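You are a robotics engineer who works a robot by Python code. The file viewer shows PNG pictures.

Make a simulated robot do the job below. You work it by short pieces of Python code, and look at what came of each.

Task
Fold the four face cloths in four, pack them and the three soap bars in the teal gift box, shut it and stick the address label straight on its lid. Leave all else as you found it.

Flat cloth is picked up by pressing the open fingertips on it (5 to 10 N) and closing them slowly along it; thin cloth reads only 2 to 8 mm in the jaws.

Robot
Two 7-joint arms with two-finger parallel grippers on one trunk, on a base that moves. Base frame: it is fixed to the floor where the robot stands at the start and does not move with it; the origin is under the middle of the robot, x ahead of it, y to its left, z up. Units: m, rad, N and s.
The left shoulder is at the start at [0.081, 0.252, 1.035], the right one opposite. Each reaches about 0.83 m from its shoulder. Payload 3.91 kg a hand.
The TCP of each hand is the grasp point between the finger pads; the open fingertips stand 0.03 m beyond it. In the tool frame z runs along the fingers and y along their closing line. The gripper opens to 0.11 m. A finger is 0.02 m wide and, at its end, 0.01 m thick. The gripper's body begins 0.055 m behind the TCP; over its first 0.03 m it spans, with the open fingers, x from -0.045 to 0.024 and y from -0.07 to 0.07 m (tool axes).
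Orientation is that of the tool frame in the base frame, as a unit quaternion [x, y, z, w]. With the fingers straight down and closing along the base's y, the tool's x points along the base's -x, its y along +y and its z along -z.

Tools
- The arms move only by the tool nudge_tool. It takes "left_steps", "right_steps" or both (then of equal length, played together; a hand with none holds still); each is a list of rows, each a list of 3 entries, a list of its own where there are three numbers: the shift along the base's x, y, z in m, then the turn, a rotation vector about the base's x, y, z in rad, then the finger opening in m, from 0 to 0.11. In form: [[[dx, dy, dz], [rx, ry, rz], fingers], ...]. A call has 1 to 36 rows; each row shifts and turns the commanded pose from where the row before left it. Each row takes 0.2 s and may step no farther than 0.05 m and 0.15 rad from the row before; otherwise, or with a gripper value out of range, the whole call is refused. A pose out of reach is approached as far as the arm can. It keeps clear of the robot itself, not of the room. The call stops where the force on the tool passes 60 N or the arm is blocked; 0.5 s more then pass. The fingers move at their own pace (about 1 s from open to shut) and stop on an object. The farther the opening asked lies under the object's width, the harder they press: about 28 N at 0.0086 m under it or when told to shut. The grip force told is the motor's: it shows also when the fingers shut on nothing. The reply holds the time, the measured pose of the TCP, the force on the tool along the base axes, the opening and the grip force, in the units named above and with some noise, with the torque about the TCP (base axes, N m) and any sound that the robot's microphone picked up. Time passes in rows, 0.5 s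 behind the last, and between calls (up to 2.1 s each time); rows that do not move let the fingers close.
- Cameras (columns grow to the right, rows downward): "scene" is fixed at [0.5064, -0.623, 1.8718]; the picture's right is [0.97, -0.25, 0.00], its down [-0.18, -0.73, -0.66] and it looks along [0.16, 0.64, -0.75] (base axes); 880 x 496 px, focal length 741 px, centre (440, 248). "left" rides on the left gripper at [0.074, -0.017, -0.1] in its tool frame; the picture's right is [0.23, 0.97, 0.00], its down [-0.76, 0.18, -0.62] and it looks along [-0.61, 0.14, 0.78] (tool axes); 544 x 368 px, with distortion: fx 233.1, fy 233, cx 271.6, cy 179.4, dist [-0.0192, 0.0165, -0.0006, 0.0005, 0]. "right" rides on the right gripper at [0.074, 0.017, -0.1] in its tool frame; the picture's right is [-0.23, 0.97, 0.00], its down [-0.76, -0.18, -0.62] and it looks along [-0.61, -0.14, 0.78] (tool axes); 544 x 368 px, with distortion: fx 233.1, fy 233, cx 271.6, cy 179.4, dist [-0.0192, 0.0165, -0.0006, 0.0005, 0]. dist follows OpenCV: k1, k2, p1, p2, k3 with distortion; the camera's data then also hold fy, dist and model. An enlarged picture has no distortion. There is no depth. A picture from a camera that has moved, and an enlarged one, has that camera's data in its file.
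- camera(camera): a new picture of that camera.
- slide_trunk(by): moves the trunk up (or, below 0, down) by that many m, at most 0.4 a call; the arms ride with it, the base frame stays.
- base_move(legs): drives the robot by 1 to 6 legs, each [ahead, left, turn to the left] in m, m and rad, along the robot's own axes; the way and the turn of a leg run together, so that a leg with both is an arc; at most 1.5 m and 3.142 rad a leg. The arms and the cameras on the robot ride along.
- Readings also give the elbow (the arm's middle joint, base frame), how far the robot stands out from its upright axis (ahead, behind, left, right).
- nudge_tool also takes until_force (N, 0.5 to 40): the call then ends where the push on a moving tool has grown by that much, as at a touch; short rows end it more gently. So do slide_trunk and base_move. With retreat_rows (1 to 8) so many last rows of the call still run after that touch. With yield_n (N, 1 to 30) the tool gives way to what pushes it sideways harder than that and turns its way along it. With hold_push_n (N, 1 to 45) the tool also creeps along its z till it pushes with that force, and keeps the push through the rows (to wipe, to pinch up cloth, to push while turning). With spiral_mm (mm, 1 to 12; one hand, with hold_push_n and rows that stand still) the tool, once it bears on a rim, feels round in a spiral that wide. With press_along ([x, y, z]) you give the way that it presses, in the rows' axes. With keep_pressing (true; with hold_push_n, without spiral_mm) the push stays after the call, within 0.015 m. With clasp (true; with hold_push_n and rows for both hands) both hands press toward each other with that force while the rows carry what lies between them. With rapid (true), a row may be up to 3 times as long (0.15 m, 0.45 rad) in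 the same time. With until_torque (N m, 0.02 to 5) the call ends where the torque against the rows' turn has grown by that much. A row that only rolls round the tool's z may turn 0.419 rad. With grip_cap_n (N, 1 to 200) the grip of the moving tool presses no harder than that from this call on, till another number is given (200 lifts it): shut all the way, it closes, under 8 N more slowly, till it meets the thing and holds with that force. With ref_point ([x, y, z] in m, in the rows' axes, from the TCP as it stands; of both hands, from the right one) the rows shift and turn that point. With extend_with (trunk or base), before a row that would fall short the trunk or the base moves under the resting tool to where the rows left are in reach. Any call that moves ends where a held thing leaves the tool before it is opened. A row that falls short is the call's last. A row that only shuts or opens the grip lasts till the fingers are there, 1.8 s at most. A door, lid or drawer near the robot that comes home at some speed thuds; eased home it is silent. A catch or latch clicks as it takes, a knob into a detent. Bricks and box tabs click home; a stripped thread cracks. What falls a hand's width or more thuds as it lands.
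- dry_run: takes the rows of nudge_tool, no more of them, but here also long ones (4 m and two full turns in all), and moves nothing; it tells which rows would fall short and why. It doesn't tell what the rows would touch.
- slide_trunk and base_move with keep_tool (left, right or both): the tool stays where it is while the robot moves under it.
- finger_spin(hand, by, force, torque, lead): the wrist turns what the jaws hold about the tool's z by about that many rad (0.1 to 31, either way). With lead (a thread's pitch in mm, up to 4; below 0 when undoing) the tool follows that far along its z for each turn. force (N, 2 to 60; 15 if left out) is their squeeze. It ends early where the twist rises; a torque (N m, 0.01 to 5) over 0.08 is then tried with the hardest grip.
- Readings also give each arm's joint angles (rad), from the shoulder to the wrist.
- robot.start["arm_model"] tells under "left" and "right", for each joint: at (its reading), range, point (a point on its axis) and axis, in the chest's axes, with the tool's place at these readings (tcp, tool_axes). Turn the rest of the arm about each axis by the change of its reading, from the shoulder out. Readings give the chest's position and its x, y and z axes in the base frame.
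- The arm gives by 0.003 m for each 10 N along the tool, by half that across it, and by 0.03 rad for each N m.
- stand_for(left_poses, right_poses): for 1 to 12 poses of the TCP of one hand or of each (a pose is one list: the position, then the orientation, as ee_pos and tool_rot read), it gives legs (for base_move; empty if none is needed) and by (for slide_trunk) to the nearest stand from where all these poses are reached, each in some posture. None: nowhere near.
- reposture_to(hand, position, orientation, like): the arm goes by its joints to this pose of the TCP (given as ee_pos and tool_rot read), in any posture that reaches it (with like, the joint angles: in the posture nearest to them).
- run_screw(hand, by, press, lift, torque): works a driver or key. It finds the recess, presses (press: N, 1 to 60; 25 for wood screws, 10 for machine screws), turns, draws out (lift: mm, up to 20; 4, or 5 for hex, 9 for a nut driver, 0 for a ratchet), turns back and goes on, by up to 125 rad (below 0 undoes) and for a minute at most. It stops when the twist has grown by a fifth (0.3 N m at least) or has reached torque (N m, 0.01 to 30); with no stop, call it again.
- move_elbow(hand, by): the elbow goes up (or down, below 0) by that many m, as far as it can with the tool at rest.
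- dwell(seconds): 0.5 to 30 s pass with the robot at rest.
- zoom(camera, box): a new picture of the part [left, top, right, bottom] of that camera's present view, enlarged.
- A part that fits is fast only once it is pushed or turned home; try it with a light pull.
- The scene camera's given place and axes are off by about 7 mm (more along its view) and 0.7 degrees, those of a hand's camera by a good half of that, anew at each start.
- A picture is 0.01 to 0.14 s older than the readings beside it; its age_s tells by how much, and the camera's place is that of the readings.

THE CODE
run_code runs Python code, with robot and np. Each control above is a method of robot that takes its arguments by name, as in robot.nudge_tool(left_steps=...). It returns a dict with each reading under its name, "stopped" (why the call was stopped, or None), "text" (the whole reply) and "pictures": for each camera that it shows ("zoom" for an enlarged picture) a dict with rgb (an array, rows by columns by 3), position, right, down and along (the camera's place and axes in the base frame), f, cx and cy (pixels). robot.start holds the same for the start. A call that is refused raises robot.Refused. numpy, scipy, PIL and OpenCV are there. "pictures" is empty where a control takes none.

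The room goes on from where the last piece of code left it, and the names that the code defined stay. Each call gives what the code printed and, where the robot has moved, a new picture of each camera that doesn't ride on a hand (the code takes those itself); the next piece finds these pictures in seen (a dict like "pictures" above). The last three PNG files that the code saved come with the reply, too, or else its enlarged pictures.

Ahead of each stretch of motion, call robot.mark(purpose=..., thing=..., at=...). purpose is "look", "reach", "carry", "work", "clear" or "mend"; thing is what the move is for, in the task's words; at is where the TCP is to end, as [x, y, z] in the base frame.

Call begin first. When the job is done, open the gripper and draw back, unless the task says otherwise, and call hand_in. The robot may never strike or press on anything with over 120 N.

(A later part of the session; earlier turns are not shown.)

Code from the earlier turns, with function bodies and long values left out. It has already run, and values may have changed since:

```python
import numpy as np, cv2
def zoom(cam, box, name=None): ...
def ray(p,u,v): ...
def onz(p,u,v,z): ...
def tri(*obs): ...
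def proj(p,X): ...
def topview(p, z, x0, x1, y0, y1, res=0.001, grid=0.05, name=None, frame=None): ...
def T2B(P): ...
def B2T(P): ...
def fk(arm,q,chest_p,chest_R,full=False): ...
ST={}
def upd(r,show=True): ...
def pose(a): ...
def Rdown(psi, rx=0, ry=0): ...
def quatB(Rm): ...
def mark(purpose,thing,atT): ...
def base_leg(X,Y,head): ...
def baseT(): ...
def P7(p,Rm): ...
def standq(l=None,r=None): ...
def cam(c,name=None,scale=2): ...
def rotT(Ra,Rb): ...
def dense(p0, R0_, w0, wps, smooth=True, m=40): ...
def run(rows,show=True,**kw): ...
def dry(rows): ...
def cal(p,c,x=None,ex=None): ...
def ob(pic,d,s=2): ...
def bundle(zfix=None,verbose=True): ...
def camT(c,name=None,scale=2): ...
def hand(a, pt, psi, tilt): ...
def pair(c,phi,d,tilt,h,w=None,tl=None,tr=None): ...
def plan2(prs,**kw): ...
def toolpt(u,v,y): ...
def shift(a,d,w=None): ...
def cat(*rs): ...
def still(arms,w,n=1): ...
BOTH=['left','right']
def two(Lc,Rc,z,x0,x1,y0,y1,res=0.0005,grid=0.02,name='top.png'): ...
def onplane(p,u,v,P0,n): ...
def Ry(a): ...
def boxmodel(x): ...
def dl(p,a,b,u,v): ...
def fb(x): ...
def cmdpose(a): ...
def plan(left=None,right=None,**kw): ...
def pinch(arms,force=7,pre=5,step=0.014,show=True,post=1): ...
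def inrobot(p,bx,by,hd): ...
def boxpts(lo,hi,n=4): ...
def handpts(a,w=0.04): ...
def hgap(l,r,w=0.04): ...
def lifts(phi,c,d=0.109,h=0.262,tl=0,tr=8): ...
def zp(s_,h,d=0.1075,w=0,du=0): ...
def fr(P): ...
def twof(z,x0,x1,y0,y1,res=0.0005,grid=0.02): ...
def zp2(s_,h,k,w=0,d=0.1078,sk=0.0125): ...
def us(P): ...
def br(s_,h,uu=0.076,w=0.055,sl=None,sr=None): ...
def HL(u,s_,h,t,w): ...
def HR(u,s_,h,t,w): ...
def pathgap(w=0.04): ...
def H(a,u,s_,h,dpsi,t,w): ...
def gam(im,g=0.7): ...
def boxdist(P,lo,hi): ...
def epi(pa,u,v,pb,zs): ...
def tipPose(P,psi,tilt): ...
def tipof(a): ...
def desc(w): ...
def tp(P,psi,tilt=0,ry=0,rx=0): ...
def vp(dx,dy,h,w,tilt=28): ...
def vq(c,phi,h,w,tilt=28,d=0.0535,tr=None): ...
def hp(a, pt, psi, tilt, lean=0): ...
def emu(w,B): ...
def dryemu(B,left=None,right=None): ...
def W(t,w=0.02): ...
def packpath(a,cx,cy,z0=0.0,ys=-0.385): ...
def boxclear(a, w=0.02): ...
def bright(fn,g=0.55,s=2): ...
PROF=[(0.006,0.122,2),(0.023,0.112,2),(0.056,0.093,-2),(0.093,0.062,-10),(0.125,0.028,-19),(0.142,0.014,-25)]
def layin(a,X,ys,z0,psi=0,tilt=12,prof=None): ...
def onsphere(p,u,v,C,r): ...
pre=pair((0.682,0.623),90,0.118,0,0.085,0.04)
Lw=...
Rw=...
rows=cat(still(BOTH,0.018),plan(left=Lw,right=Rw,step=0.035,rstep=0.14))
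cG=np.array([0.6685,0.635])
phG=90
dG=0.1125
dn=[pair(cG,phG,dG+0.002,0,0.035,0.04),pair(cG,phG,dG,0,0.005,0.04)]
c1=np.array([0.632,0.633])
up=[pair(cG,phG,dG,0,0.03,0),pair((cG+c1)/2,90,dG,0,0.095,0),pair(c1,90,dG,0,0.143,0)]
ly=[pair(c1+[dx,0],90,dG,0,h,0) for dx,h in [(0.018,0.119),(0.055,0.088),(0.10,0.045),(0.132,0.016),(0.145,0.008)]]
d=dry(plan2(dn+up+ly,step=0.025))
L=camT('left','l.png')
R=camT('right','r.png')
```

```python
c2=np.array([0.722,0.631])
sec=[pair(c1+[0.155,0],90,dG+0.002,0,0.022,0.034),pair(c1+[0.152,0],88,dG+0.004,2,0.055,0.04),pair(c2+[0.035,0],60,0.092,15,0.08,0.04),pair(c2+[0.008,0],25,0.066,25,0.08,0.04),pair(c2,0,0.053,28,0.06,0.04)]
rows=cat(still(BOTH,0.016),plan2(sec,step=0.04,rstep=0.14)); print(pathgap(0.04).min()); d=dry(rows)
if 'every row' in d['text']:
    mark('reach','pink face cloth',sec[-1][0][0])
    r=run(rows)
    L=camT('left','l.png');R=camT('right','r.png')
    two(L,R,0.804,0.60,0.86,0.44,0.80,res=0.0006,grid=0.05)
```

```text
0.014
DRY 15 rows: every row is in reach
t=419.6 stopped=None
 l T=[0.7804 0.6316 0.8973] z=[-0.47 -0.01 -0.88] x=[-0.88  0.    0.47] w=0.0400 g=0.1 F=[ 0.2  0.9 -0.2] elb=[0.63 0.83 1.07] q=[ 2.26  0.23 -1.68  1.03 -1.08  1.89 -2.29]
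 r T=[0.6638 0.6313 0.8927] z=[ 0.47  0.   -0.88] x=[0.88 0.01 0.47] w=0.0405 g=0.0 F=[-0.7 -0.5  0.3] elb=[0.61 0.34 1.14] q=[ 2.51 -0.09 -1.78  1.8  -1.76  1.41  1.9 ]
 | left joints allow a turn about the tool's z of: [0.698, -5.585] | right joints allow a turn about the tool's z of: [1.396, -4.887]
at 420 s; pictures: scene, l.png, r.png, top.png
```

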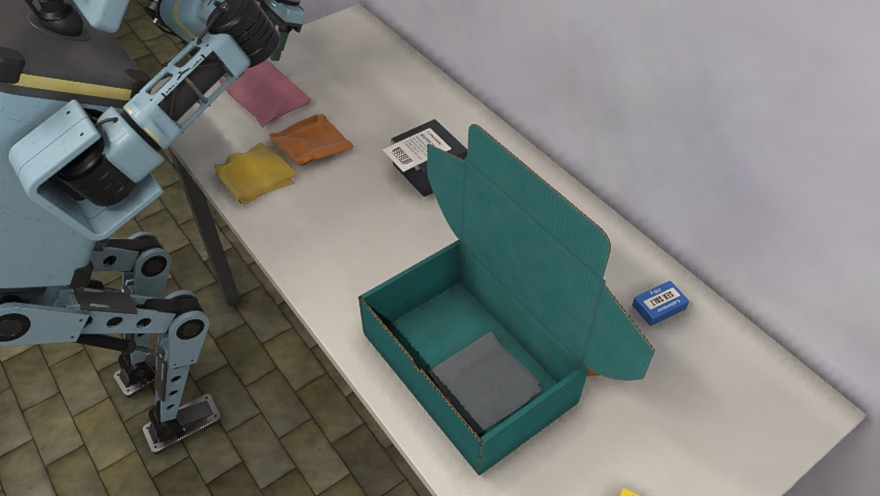

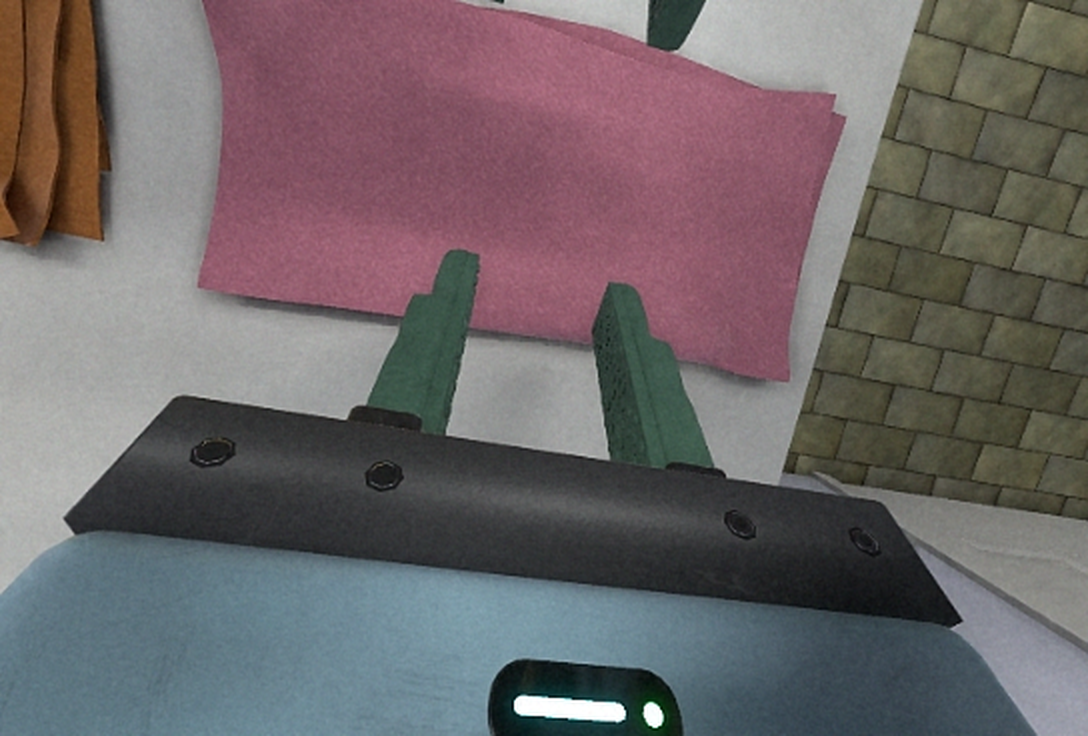

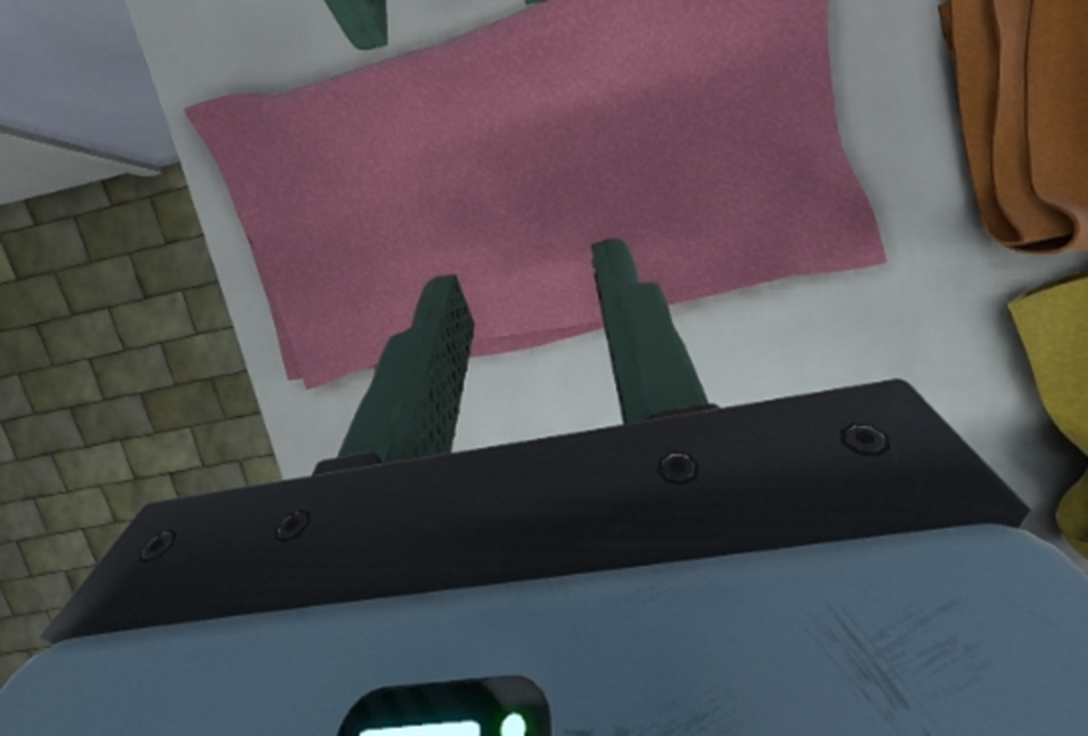

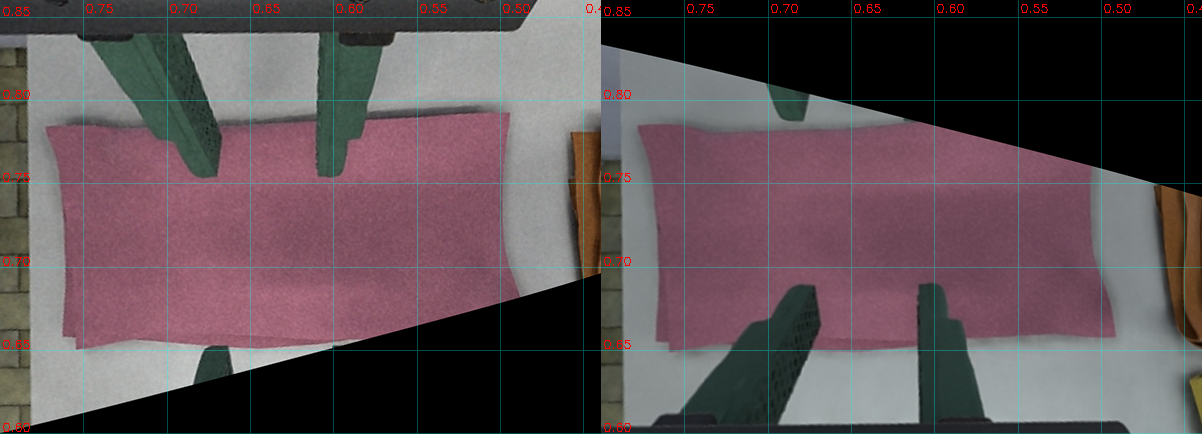

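```python
def vp(dx,dy,h,w,tl=27,tr=26):
    l=hand('left',[0.7715+dx,0.6345+dy,h],180,tl); r=hand('right',[0.6705+dx,0.635+dy,h],0,tr)
    return (*l,w),(*r,w)
dn=[vp(0,0,0.03,0.04),vp(0,0,0.006,0.04)]
up=[vp(0,0,0.03,0),vp(0.008,0.012,0.09,0),vp(0.018,0.028,0.142,0)]
ly=[vp(0.018,0.028-dy,h,0) for dy,h in [(0.009,0.115),(0.048,0.098),(0.093,0.064),(0.133,0.027),(0.152,0.013)]]
rows=plan2(dn+up+ly,step=0.022); print(pathgap(0.04).min()); d=dry(rows)
```

```text
0.02
DRY 20 rows: every row is in reach
at 420 s; pictures: scene
```

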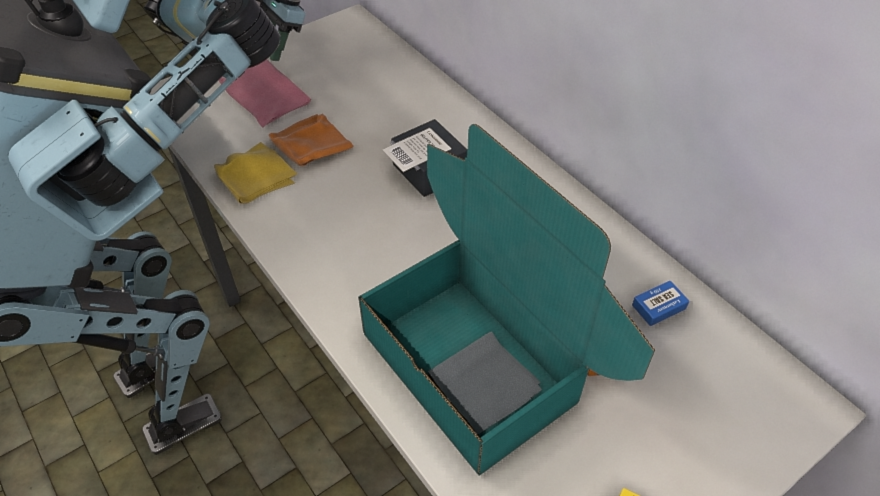

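```python
mark('reach','pink face cloth',dn[-1][0][0])
r=run(plan2(dn,step=0.03),show=False)
r=pinch(BOTH,force=8,step=0.0095)
if min(ST['left_gripper_width'],ST['right_gripper_width'])>0.0033:
    mark('work','pink face cloth',up[-1][0][0])
    r=run(plan2(up,step=0.024))
L=camT('left','l.png');R=camT('right','r.png')
```

```text
t=428.3 stopped=None
 l T=[0.7757 0.6335 0.8388] z=[-0.45  0.   -0.89] x=[-0.89  0.    0.45] w=0.0046 g=7.3 F=[-1.   0.3  6.9] elb=[0.63 0.84 1.04] q=[ 2.17  0.26 -1.7   1.09 -1.16  1.78 -2.3 ]
 r T=[0.6667 0.6352 0.8325] z=[ 0.44  0.   -0.9 ] x=[ 0.9  -0.    0.44] w=0.0043 g=7.1 F=[1.2 0.6 7.8] elb=[0.62 0.35 1.1 ] q=[ 2.39 -0.12 -1.87  1.76 -1.85  1.35  1.94]
 | left joints allow a turn about the tool's z of: [0.698, -5.585] | right joints allow a turn about the tool's z of: [1.396, -2.269]
t=430.4 stopped=None
 l T=[0.7946 0.6628 0.9783] z=[-0.46  0.   -0.89] x=[-0.89 -0.    0.46] w=0.0035 g=4.2 F=[-2.2  0.5 -0.1] elb=[0.62 0.83 1.13] q=[ 2.46  0.22 -1.83  0.92 -0.92  1.97 -2.41]
 r T=[0.6843 0.6627 0.9732] z=[ 0.43 -0.01 -0.9 ] x=[0.9  0.   0.43] w=0.0043 g=6.3 F=[ 1.9 -0.   0. ] elb=[0.6  0.36 1.17] q=[ 2.57 -0.14 -1.64  1.55 -1.6   1.52  1.69]
 | left joints allow a turn about the tool's z of: [0.524, -5.585] | right joints allow a turn about the tool's z of: [1.396, -4.538]
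at 431 s; pictures: scene, l.png, r.png
```

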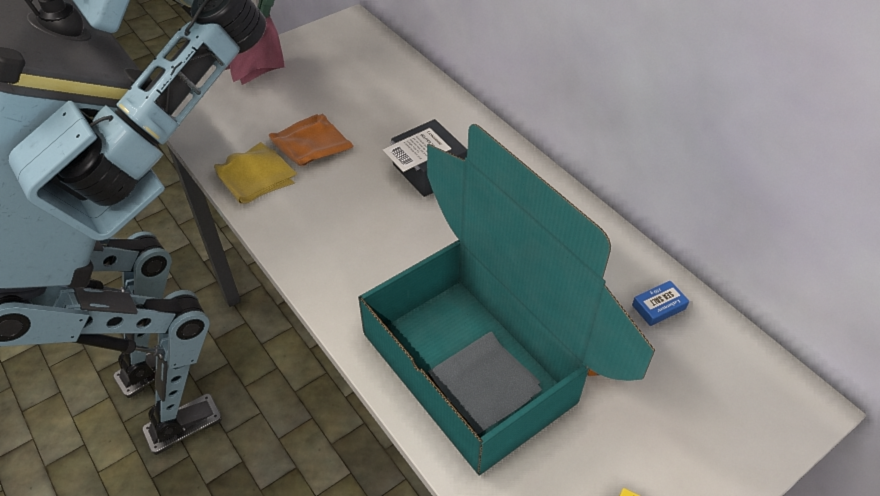

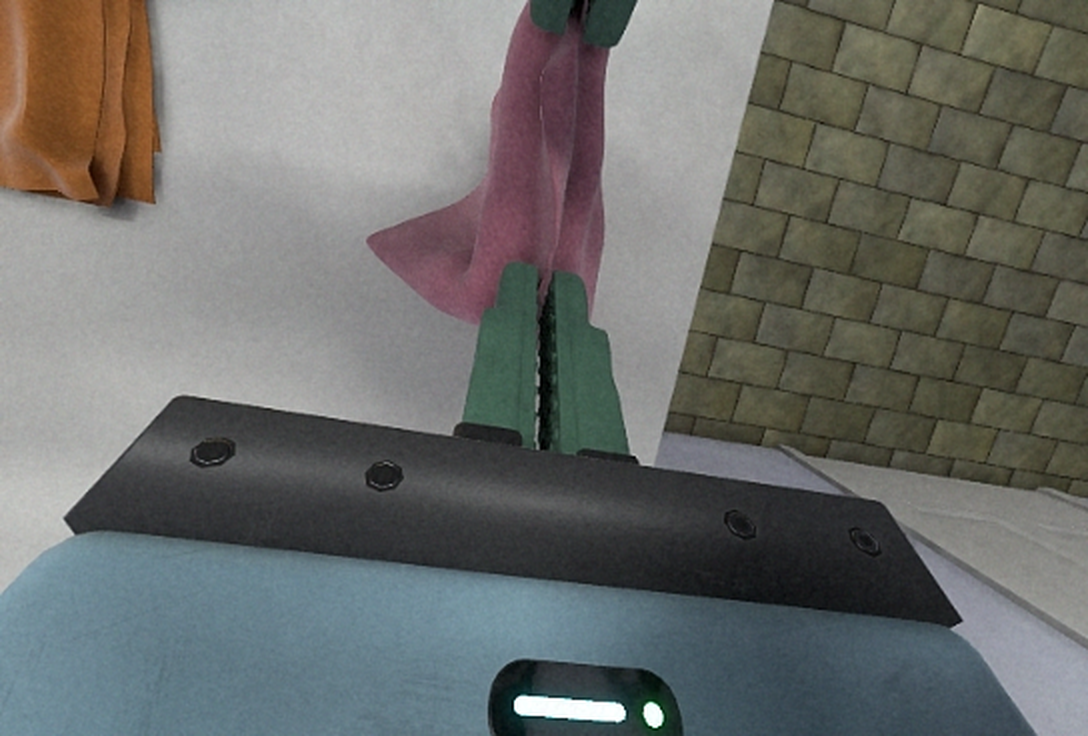

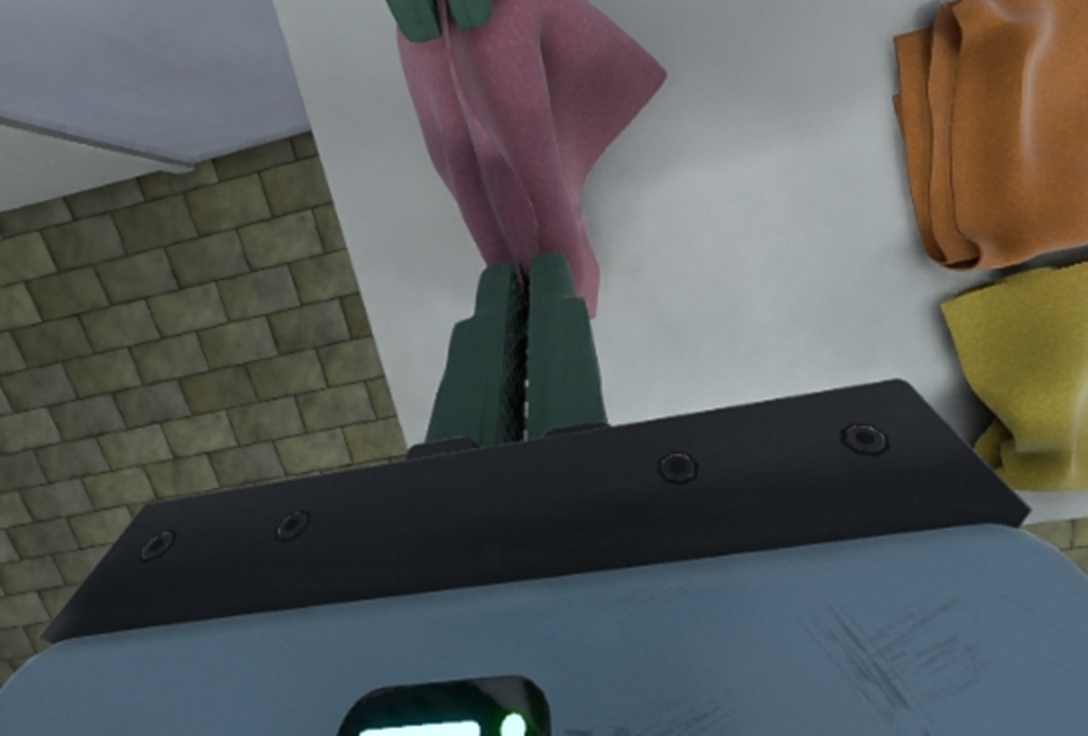

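```python
print(tri((L,367/2,240/2),(R,667/2,75/2)),tipof('left'),tipof('right'))
zs=cal(zoom('scene',[205,5,325,110],'zs.png'),'scene'); bright('zs.png',0.7,1)
zl=cal(zoom('left',[170,0,330,180],'zl.png'),'left'); bright('zl.png',0.8,2)
```

```text
(array([0.7745, 0.5881, 0.8498]), [0.0033, 0.0033]) [0.7809 0.6629 0.9516] [0.6973 0.6626 0.9462]
at 432 s; pictures: zs.png, zl.png
```

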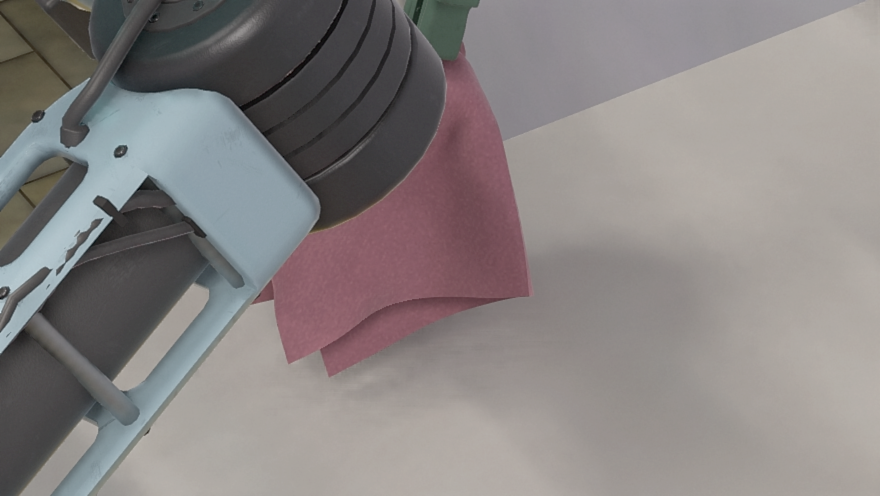

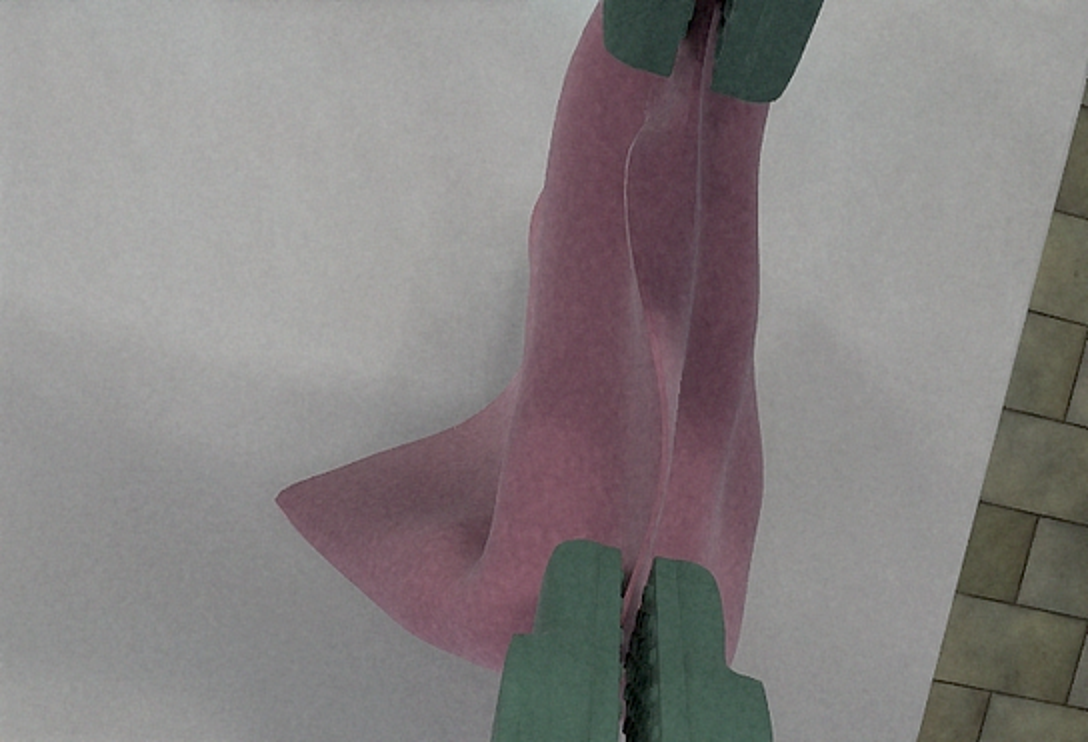

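```python
def vp2(dx,dy,h,w,tl=27,tr=26):
    l=hand('left',[0.7705+dx,0.6345+dy,h],180,tl); r=hand('right',[0.6715+dx,0.635+dy,h],0,tr)
    return (*l,w),(*r,w)
y0=-0.075
ly=[vp2(0.018,-0.03,0.145,0),vp2(0.016,y0,0.138,0)]+[vp2(0.016,y0+dy,h,0) for dy,h in [(0.009,0.117),(0.048,0.098),(0.093,0.064),(0.133,0.027),(0.152,0.013)]]
rows=plan2(ly,step=0.022); print(pathgap(0.01).min()); d=dry(rows)
```

```text
0.018
DRY 15 rows: right hand would fall short: row 15 (row 15: the arm would meet the robot's body; short by 0.009 m and 0.0 rad; the last pose is in reach with the trunk moved by 0.05 m; with extend_with the robot looks for a place from which the rows are in reach)
at 432 s; pictures: scene
```

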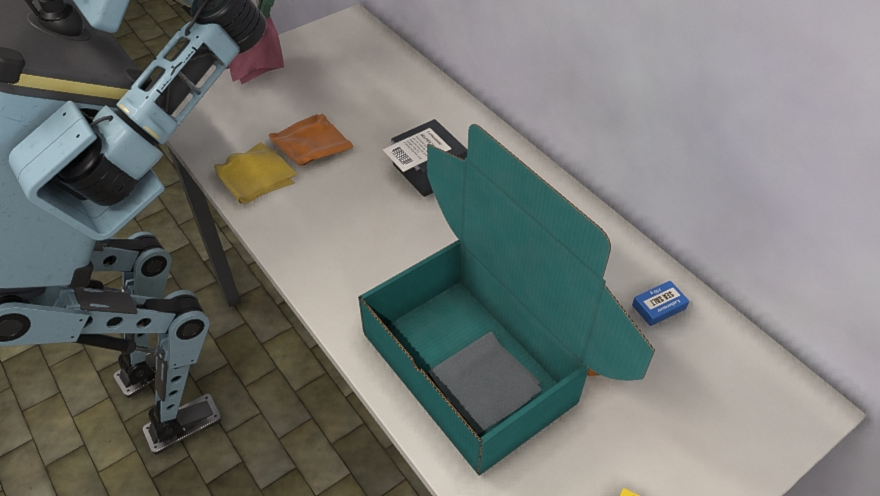

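```python
y0=-0.098
ly=[vp2(0.018,-0.04,0.147,0),vp2(0.014,y0,0.14,0)]+[vp2(0.014,y0+dy,h,0) for dy,h in [(0.009,0.118),(0.048,0.098),(0.093,0.064),(0.133,0.027),(0.152,0.013)]]
rows=plan2(ly,step=0.021); print(pathgap(0.01).min()); d=dry(rows)
if 'every row' in d['text']:
    mark('work','pink face cloth',ly[-1][0][0])
    r=run(rows)
    L=camT('left','l.png');R=camT('right','r.png')
    two(L,R,0.806,0.63,0.85,0.50,0.76,res=0.0005,grid=0.05)
```

```text
0.018
DRY 17 rows: every row is in reach
t=436.6 stopped=None
 l T=[0.7901 0.6886 0.8506] z=[-0.45 -0.   -0.89] x=[-0.89 -0.    0.45] w=0.0035 g=4.9 F=[-0.2  0.6  0.3] elb=[0.63 0.86 1.07] q=[ 2.29  0.33 -1.89  1.08 -1.02  1.74 -2.43]
 r T=[0.6809 0.6894 0.8443] z=[ 0.43 -0.   -0.9 ] x=[0.9  0.   0.43] w=0.0043 g=6.3 F=[-0.1 -0.7  0.6] elb=[0.62 0.39 1.06] q=[ 2.25 -0.24 -1.72  1.52 -1.92  1.5   1.78]
 | left joints allow a turn about the tool's z of: [0.524, -5.585] | right joints allow a turn about the tool's z of: [1.571, 0.0]
at 437 s; pictures: scene, l.png, r.png, top.png
```

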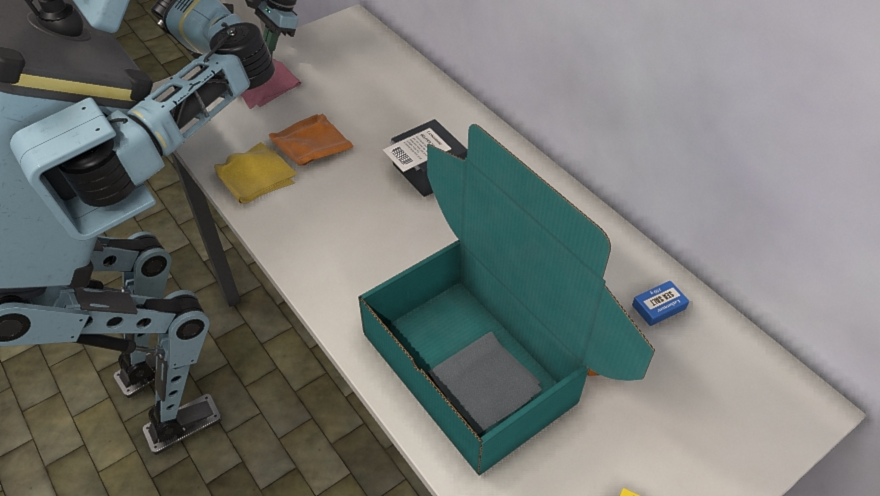

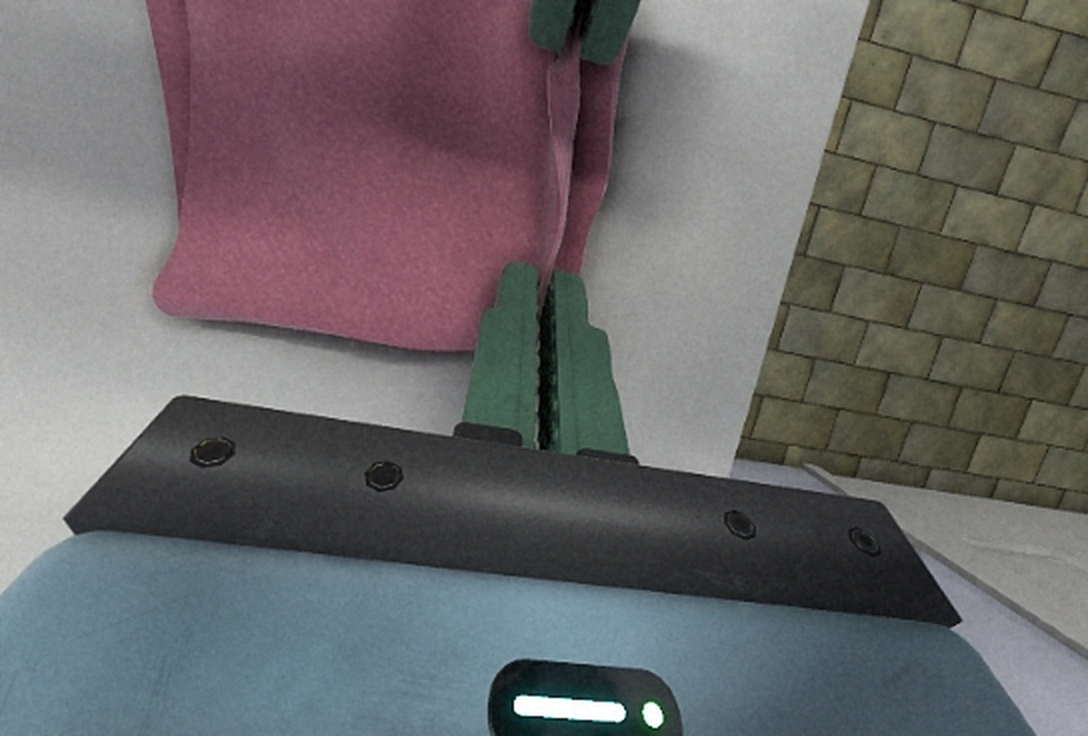

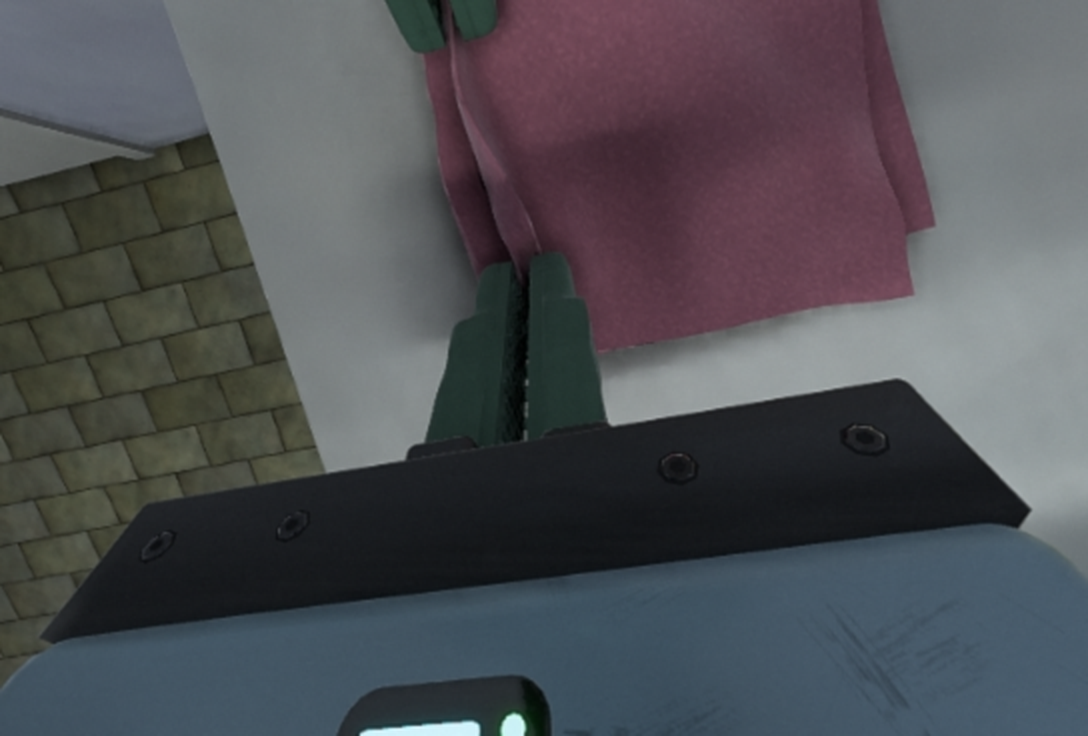

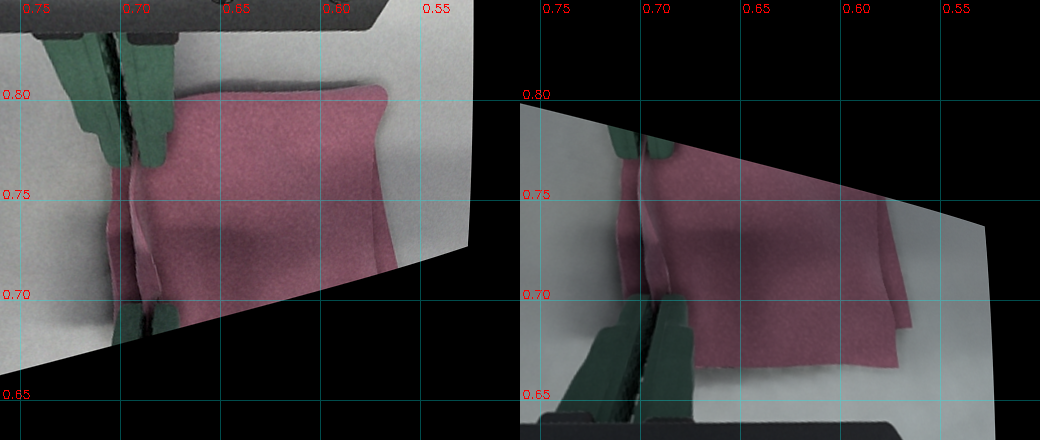

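```python
Lw=[W(hp('left',[0.786,0.692,0.026],180,27),0.03),W(hp('left',[0.79,0.697,0.06],180,26),0.036),W(hp('left',[0.785,0.70,0.075],180,20,3),0.04),W(hp('left',[0.76,0.70,0.072],180,9,7),0.042),W(hp('left',[0.738,0.698,0.065],180,0,10),0.044)]
Rw=[W(hp('right',[0.685,0.688,0.026],0,25),0.03),W(hp('right',[0.684,0.675,0.06],0,24),0.036),W(hp('right',[0.67,0.56,0.10],0,18),0.036),W(hp('right',[0.65,0.40,0.14],5,14),0.05),W(hp('right',[0.66,0.24,0.165],12,12),0.07)]
rows=cat(still(BOTH,0.018),plan(left=Lw,right=Rw,step=0.045,rstep=0.14)); print(pathgap(0.04)); d=dry(rows)
if 'every row' in d['text']:
    mark('reach','pink face cloth',Lw[-1][0])
    r=run(rows)
    L=camT('left','l.png')
    topview(L,0.81,0.63,0.85,0.52,0.76,res=0.0004,grid=0.02,name='top.png')
    zs=cal(zoom('scene',[215,35,335,135],'zs.png'),'scene'); bright('zs.png',0.7,1)
```

```text
[0.018 0.019 0.018 0.042 0.077 0.087 0.113 0.146 0.177 0.211 0.248 0.286
 0.326 0.346]
DRY 14 rows: every row is in reach
t=444.9 stopped=None
 l T=[0.7377 0.7033 0.9014] z=[-0.   -0.18 -0.98] x=[-1. -0.  0.] w=0.0424 g=0.1 F=[ 0.1 -0.4  0. ] elb=[0.56 0.99 1.11] q=[ 2.49  0.74 -1.85  1.82 -1.25  1.31 -2.12]
 r T=[0.6627 0.2404 0.9977] z=[ 0.21  0.05 -0.98] x=[0.96 0.2  0.21] w=0.0705 g=0.0 F=[-0.4 -0.   0. ] elb=[ 0.46 -0.01  1.08] q=[ 2.38  1.14 -1.34  2.15 -1.4   1.73  0.83]
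 | left joints allow a turn about the tool's z of: [0.873, -4.887] | right joints allow a turn about the tool's z of: [2.094, -3.84]
at 445 s; pictures: scene, l.png, top.png, zs.png
```

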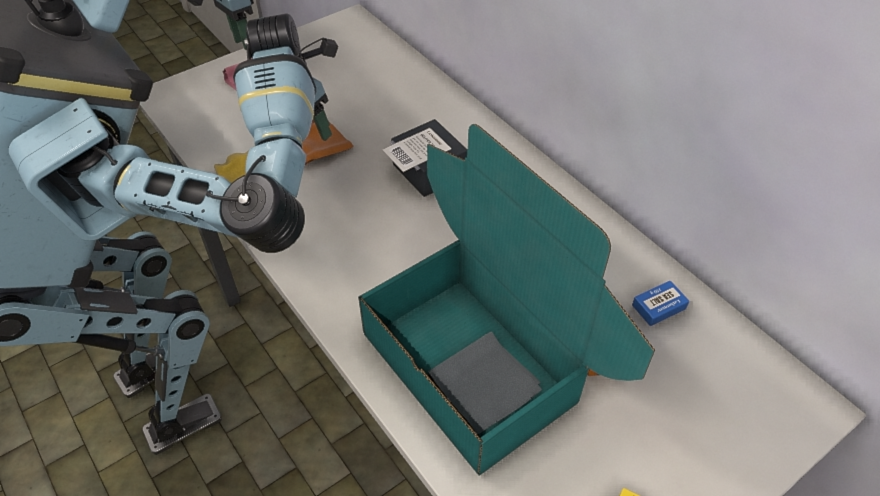

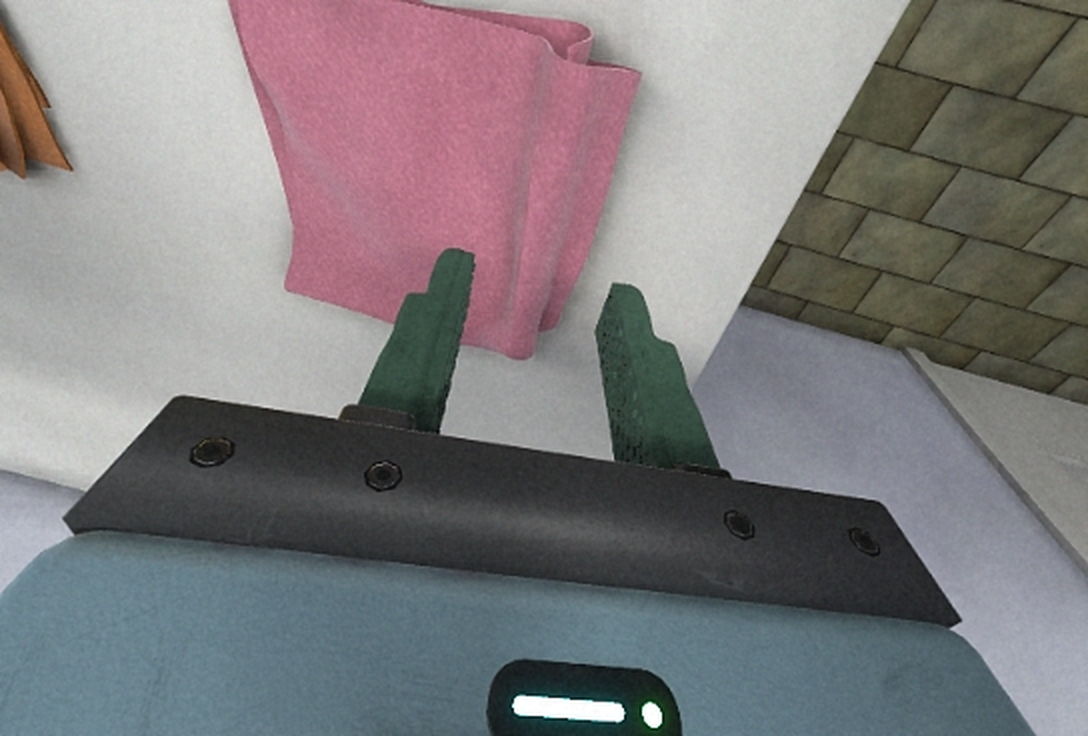

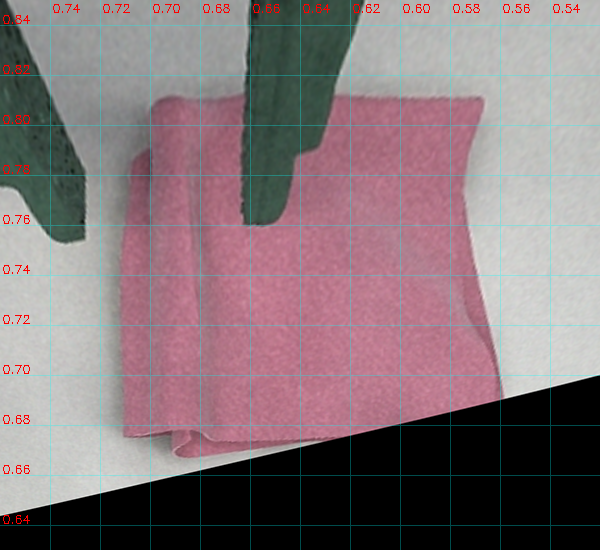

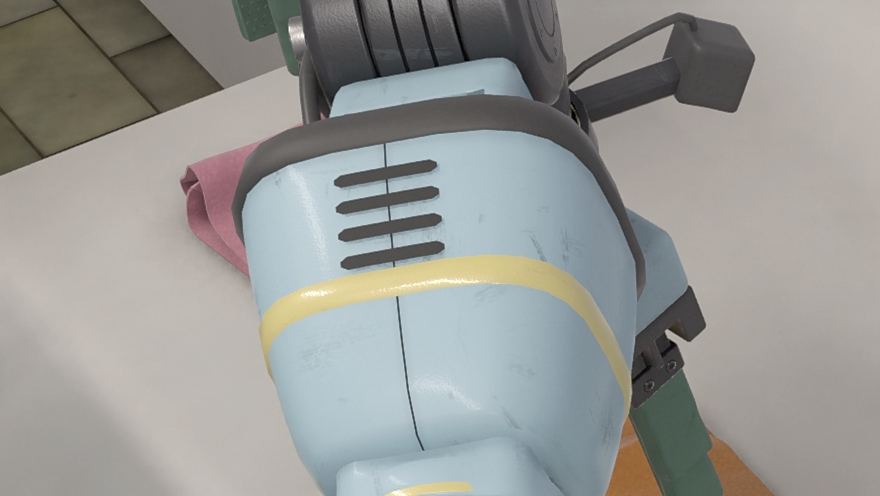

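```python
zl=cal(zoom('left',[255,0,335,55],'zl.png'),'left'); bright('zl.png',1.0,2)
zl2=cal(zoom('left',[215,90,325,190],'zl2.png'),'left'); bright('zl2.png',1.0,2)
```

```text
at 445 s; pictures: zl.png, zl2.png
```

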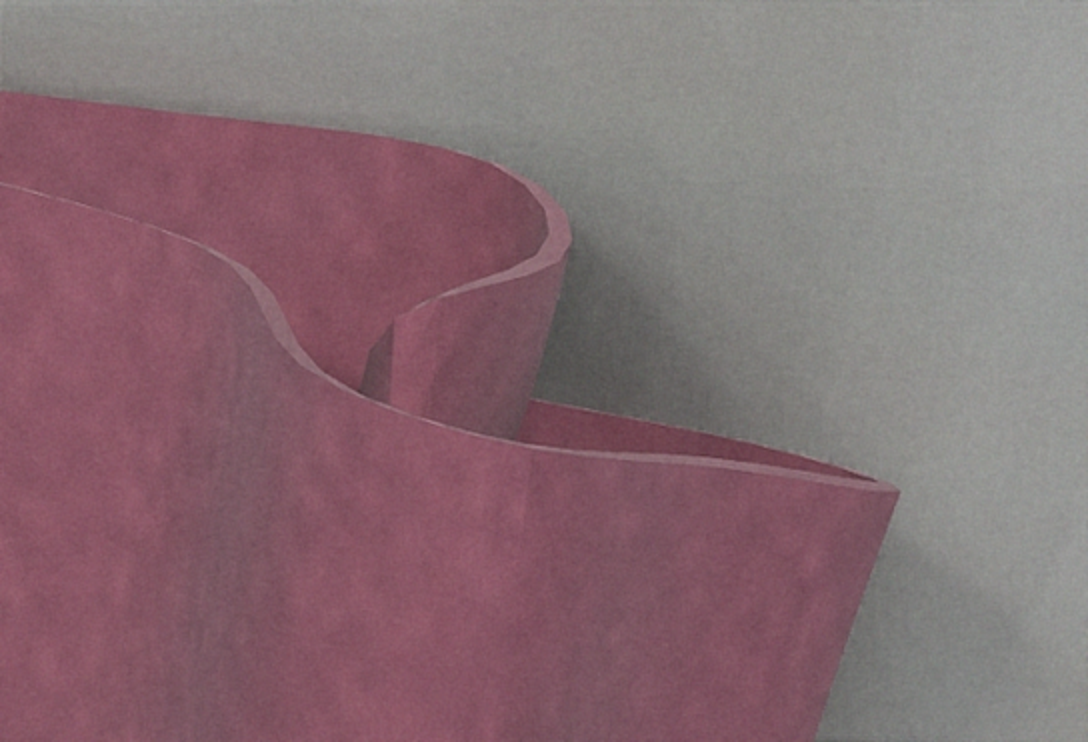

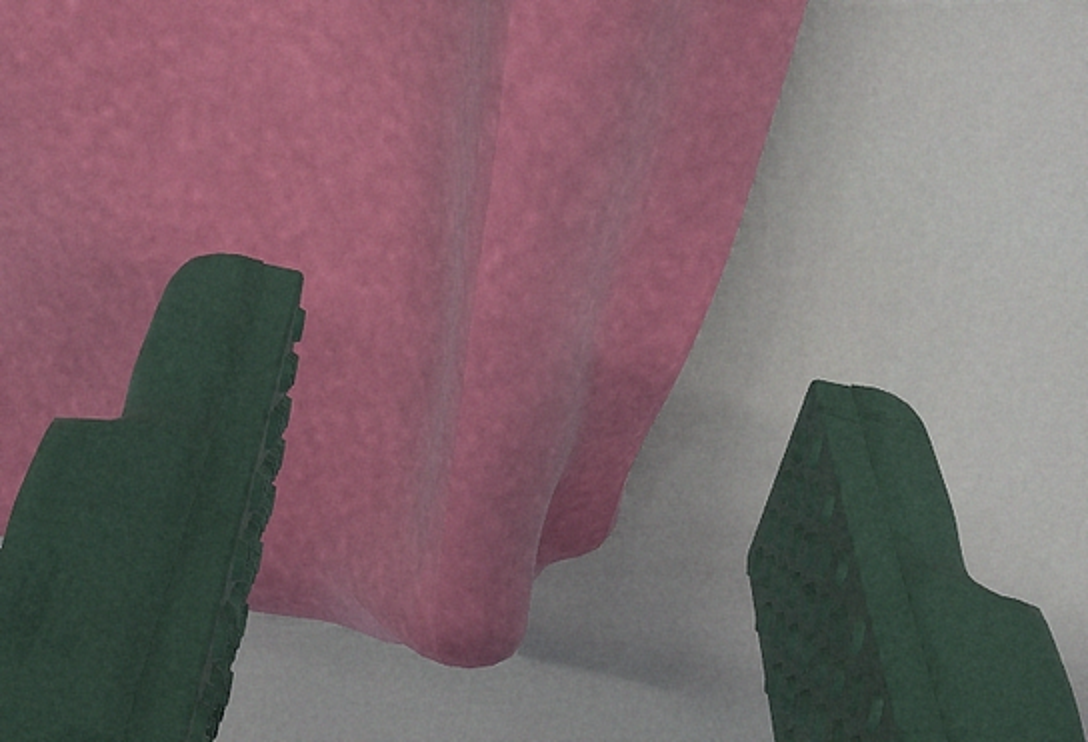

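```python
def layin2(a,X,ys,z0,psi,tilt,prof=None):
    sg=1 if abs(psi)<90 else -1
    return [W(hp(a,[X,ys+dy,h+z0],psi,tilt,sg*ln),0) for dy,h,ln in (prof or PROF)]
for B in [(0.14,-0.27,0),(0.16,-0.27,0)]:
    Lp=[W(hp('left',[0.63,-0.10,0.27],180,0,0)),W(hp('left',[0.645,-0.30,0.26],180,0,0)),W(hp('left',[0.655,-0.385,0.17],180,0,-2))]+layin2('left',0.655,-0.388,0.012,180,0)+[W(hp('left',[0.65,-0.22,0.14],190,0,10)),W(hp('left',[0.60,0.1,0.16],240,8,0)),W(hp('left',[0.515,0.38,0.06],270,12,10)),W(hp('left',[0.515,0.38,0.006],270,12,10))]
    park=W(hp('right',[0.60,-0.64,0.15],20,12,0))
    print(B); dryemu(B,Lp,[park]*len(Lp))
```

```text
(0.14, -0.27, 0)
DRY 48 rows: left hand would fall short: row 8, 9 (row 8: the arm would meet the robot's body; short by 0.039 m and 0.017 rad; another posture of the arm reaches the last pose; with extend_with the robot looks for a place from which the rows are in reach)
(0.16, -0.27, 0)
DRY 49 rows: left hand would fall short: row 8, 9 (row 8: the arm would meet the robot's body; short by 0.012 m and 0.0 rad; another posture of the arm reaches the last pose; with extend_with the robot looks for a place from which the rows are in reach)
at 445 s; pictures: scene
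```

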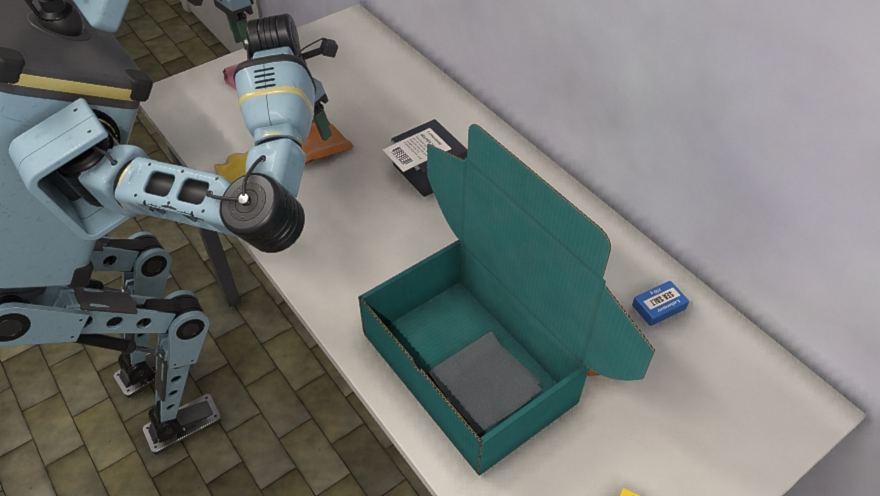

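```python
for B in [(0.18,-0.30,0),(0.19,-0.32,0)]:
    Lp=[W(hp('left',[0.63,-0.10,0.27],180,0,0)),W(hp('left',[0.645,-0.30,0.26],180,0,0)),W(hp('left',[0.655,-0.385,0.17],180,0,-2))]+layin2('left',0.655,-0.388,0.012,180,0)+[W(hp('left',[0.65,-0.22,0.14],190,0,10)),W(hp('left',[0.62,0.1,0.16],240,8,0)),W(hp('left',[0.665,0.395,0.06],270,12,10)),W(hp('left',[0.665,0.395,0.006],270,12,10)),W(hp('left',[0.67,0.38,0.16],270,12,0))]
    park=W(hp('right',[0.62,-0.64,0.15],20,12,0))
    print(B); dryemu(B,Lp,[park]*len(Lp))
```

```text
(0.18, -0.3, 0)
DRY 78 rows: every row is in reach
(0.19, -0.32, 0)
DRY 78 rows: left hand would fall short: row 26 (row 26: the arm is stretched; short by 0.006 m and 0.0 rad; the last pose is in reach with the trunk moved by 0.05 m; with extend_with the robot looks for a place from which the rows are in reach)
at 445 s; pictures: scene
```

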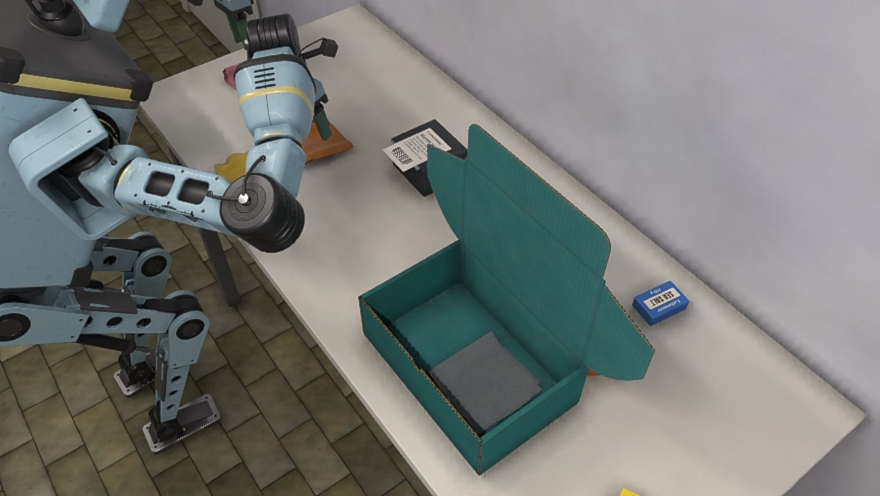

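```python
dn=[W(hp('left',[0.741,0.697,0.035],180,0,8),0.053),W(hp('left',[0.741,0.697,0.011],180,0,7),0.053)]
mark('reach','pink face cloth',dn[-1][0])
r=run(plan(left=dn,step=0.025),show=False)
L0=camT('left','l0.png')
r=pinch(['left'],force=5,step=0.0085)
L=camT('left','l.png')
zl=cal(zoom('left',[220,0,350,170],'zl.png'),'left'); bright('zl.png',1.0,2)
```

```text
t=449.3 stopped=None
 l T=[0.7413 0.7002 0.8375] z=[-0.   -0.12 -0.99] x=[-1.  0.  0.] w=0.0097 g=26.5 F=[-0.5  0.   4.9] elb=[0.57 0.97 1.09] q=[ 2.41  0.69 -1.93  1.81 -1.37  1.23 -2.09]
 r T=[0.6625 0.2405 0.9977] z=[ 0.21  0.05 -0.98] x=[0.96 0.2  0.21] w=0.0705 g=0.0 F=[-0.6 -0.4  0. ] elb=[ 0.46 -0.01  1.08] q=[ 2.39  1.14 -1.34  2.15 -1.4   1.73  0.83]
 | left joints allow a turn about the tool's z of: [0.873, -5.236]
at 449 s; pictures: scene, l0.png, l.png, zl.png
```

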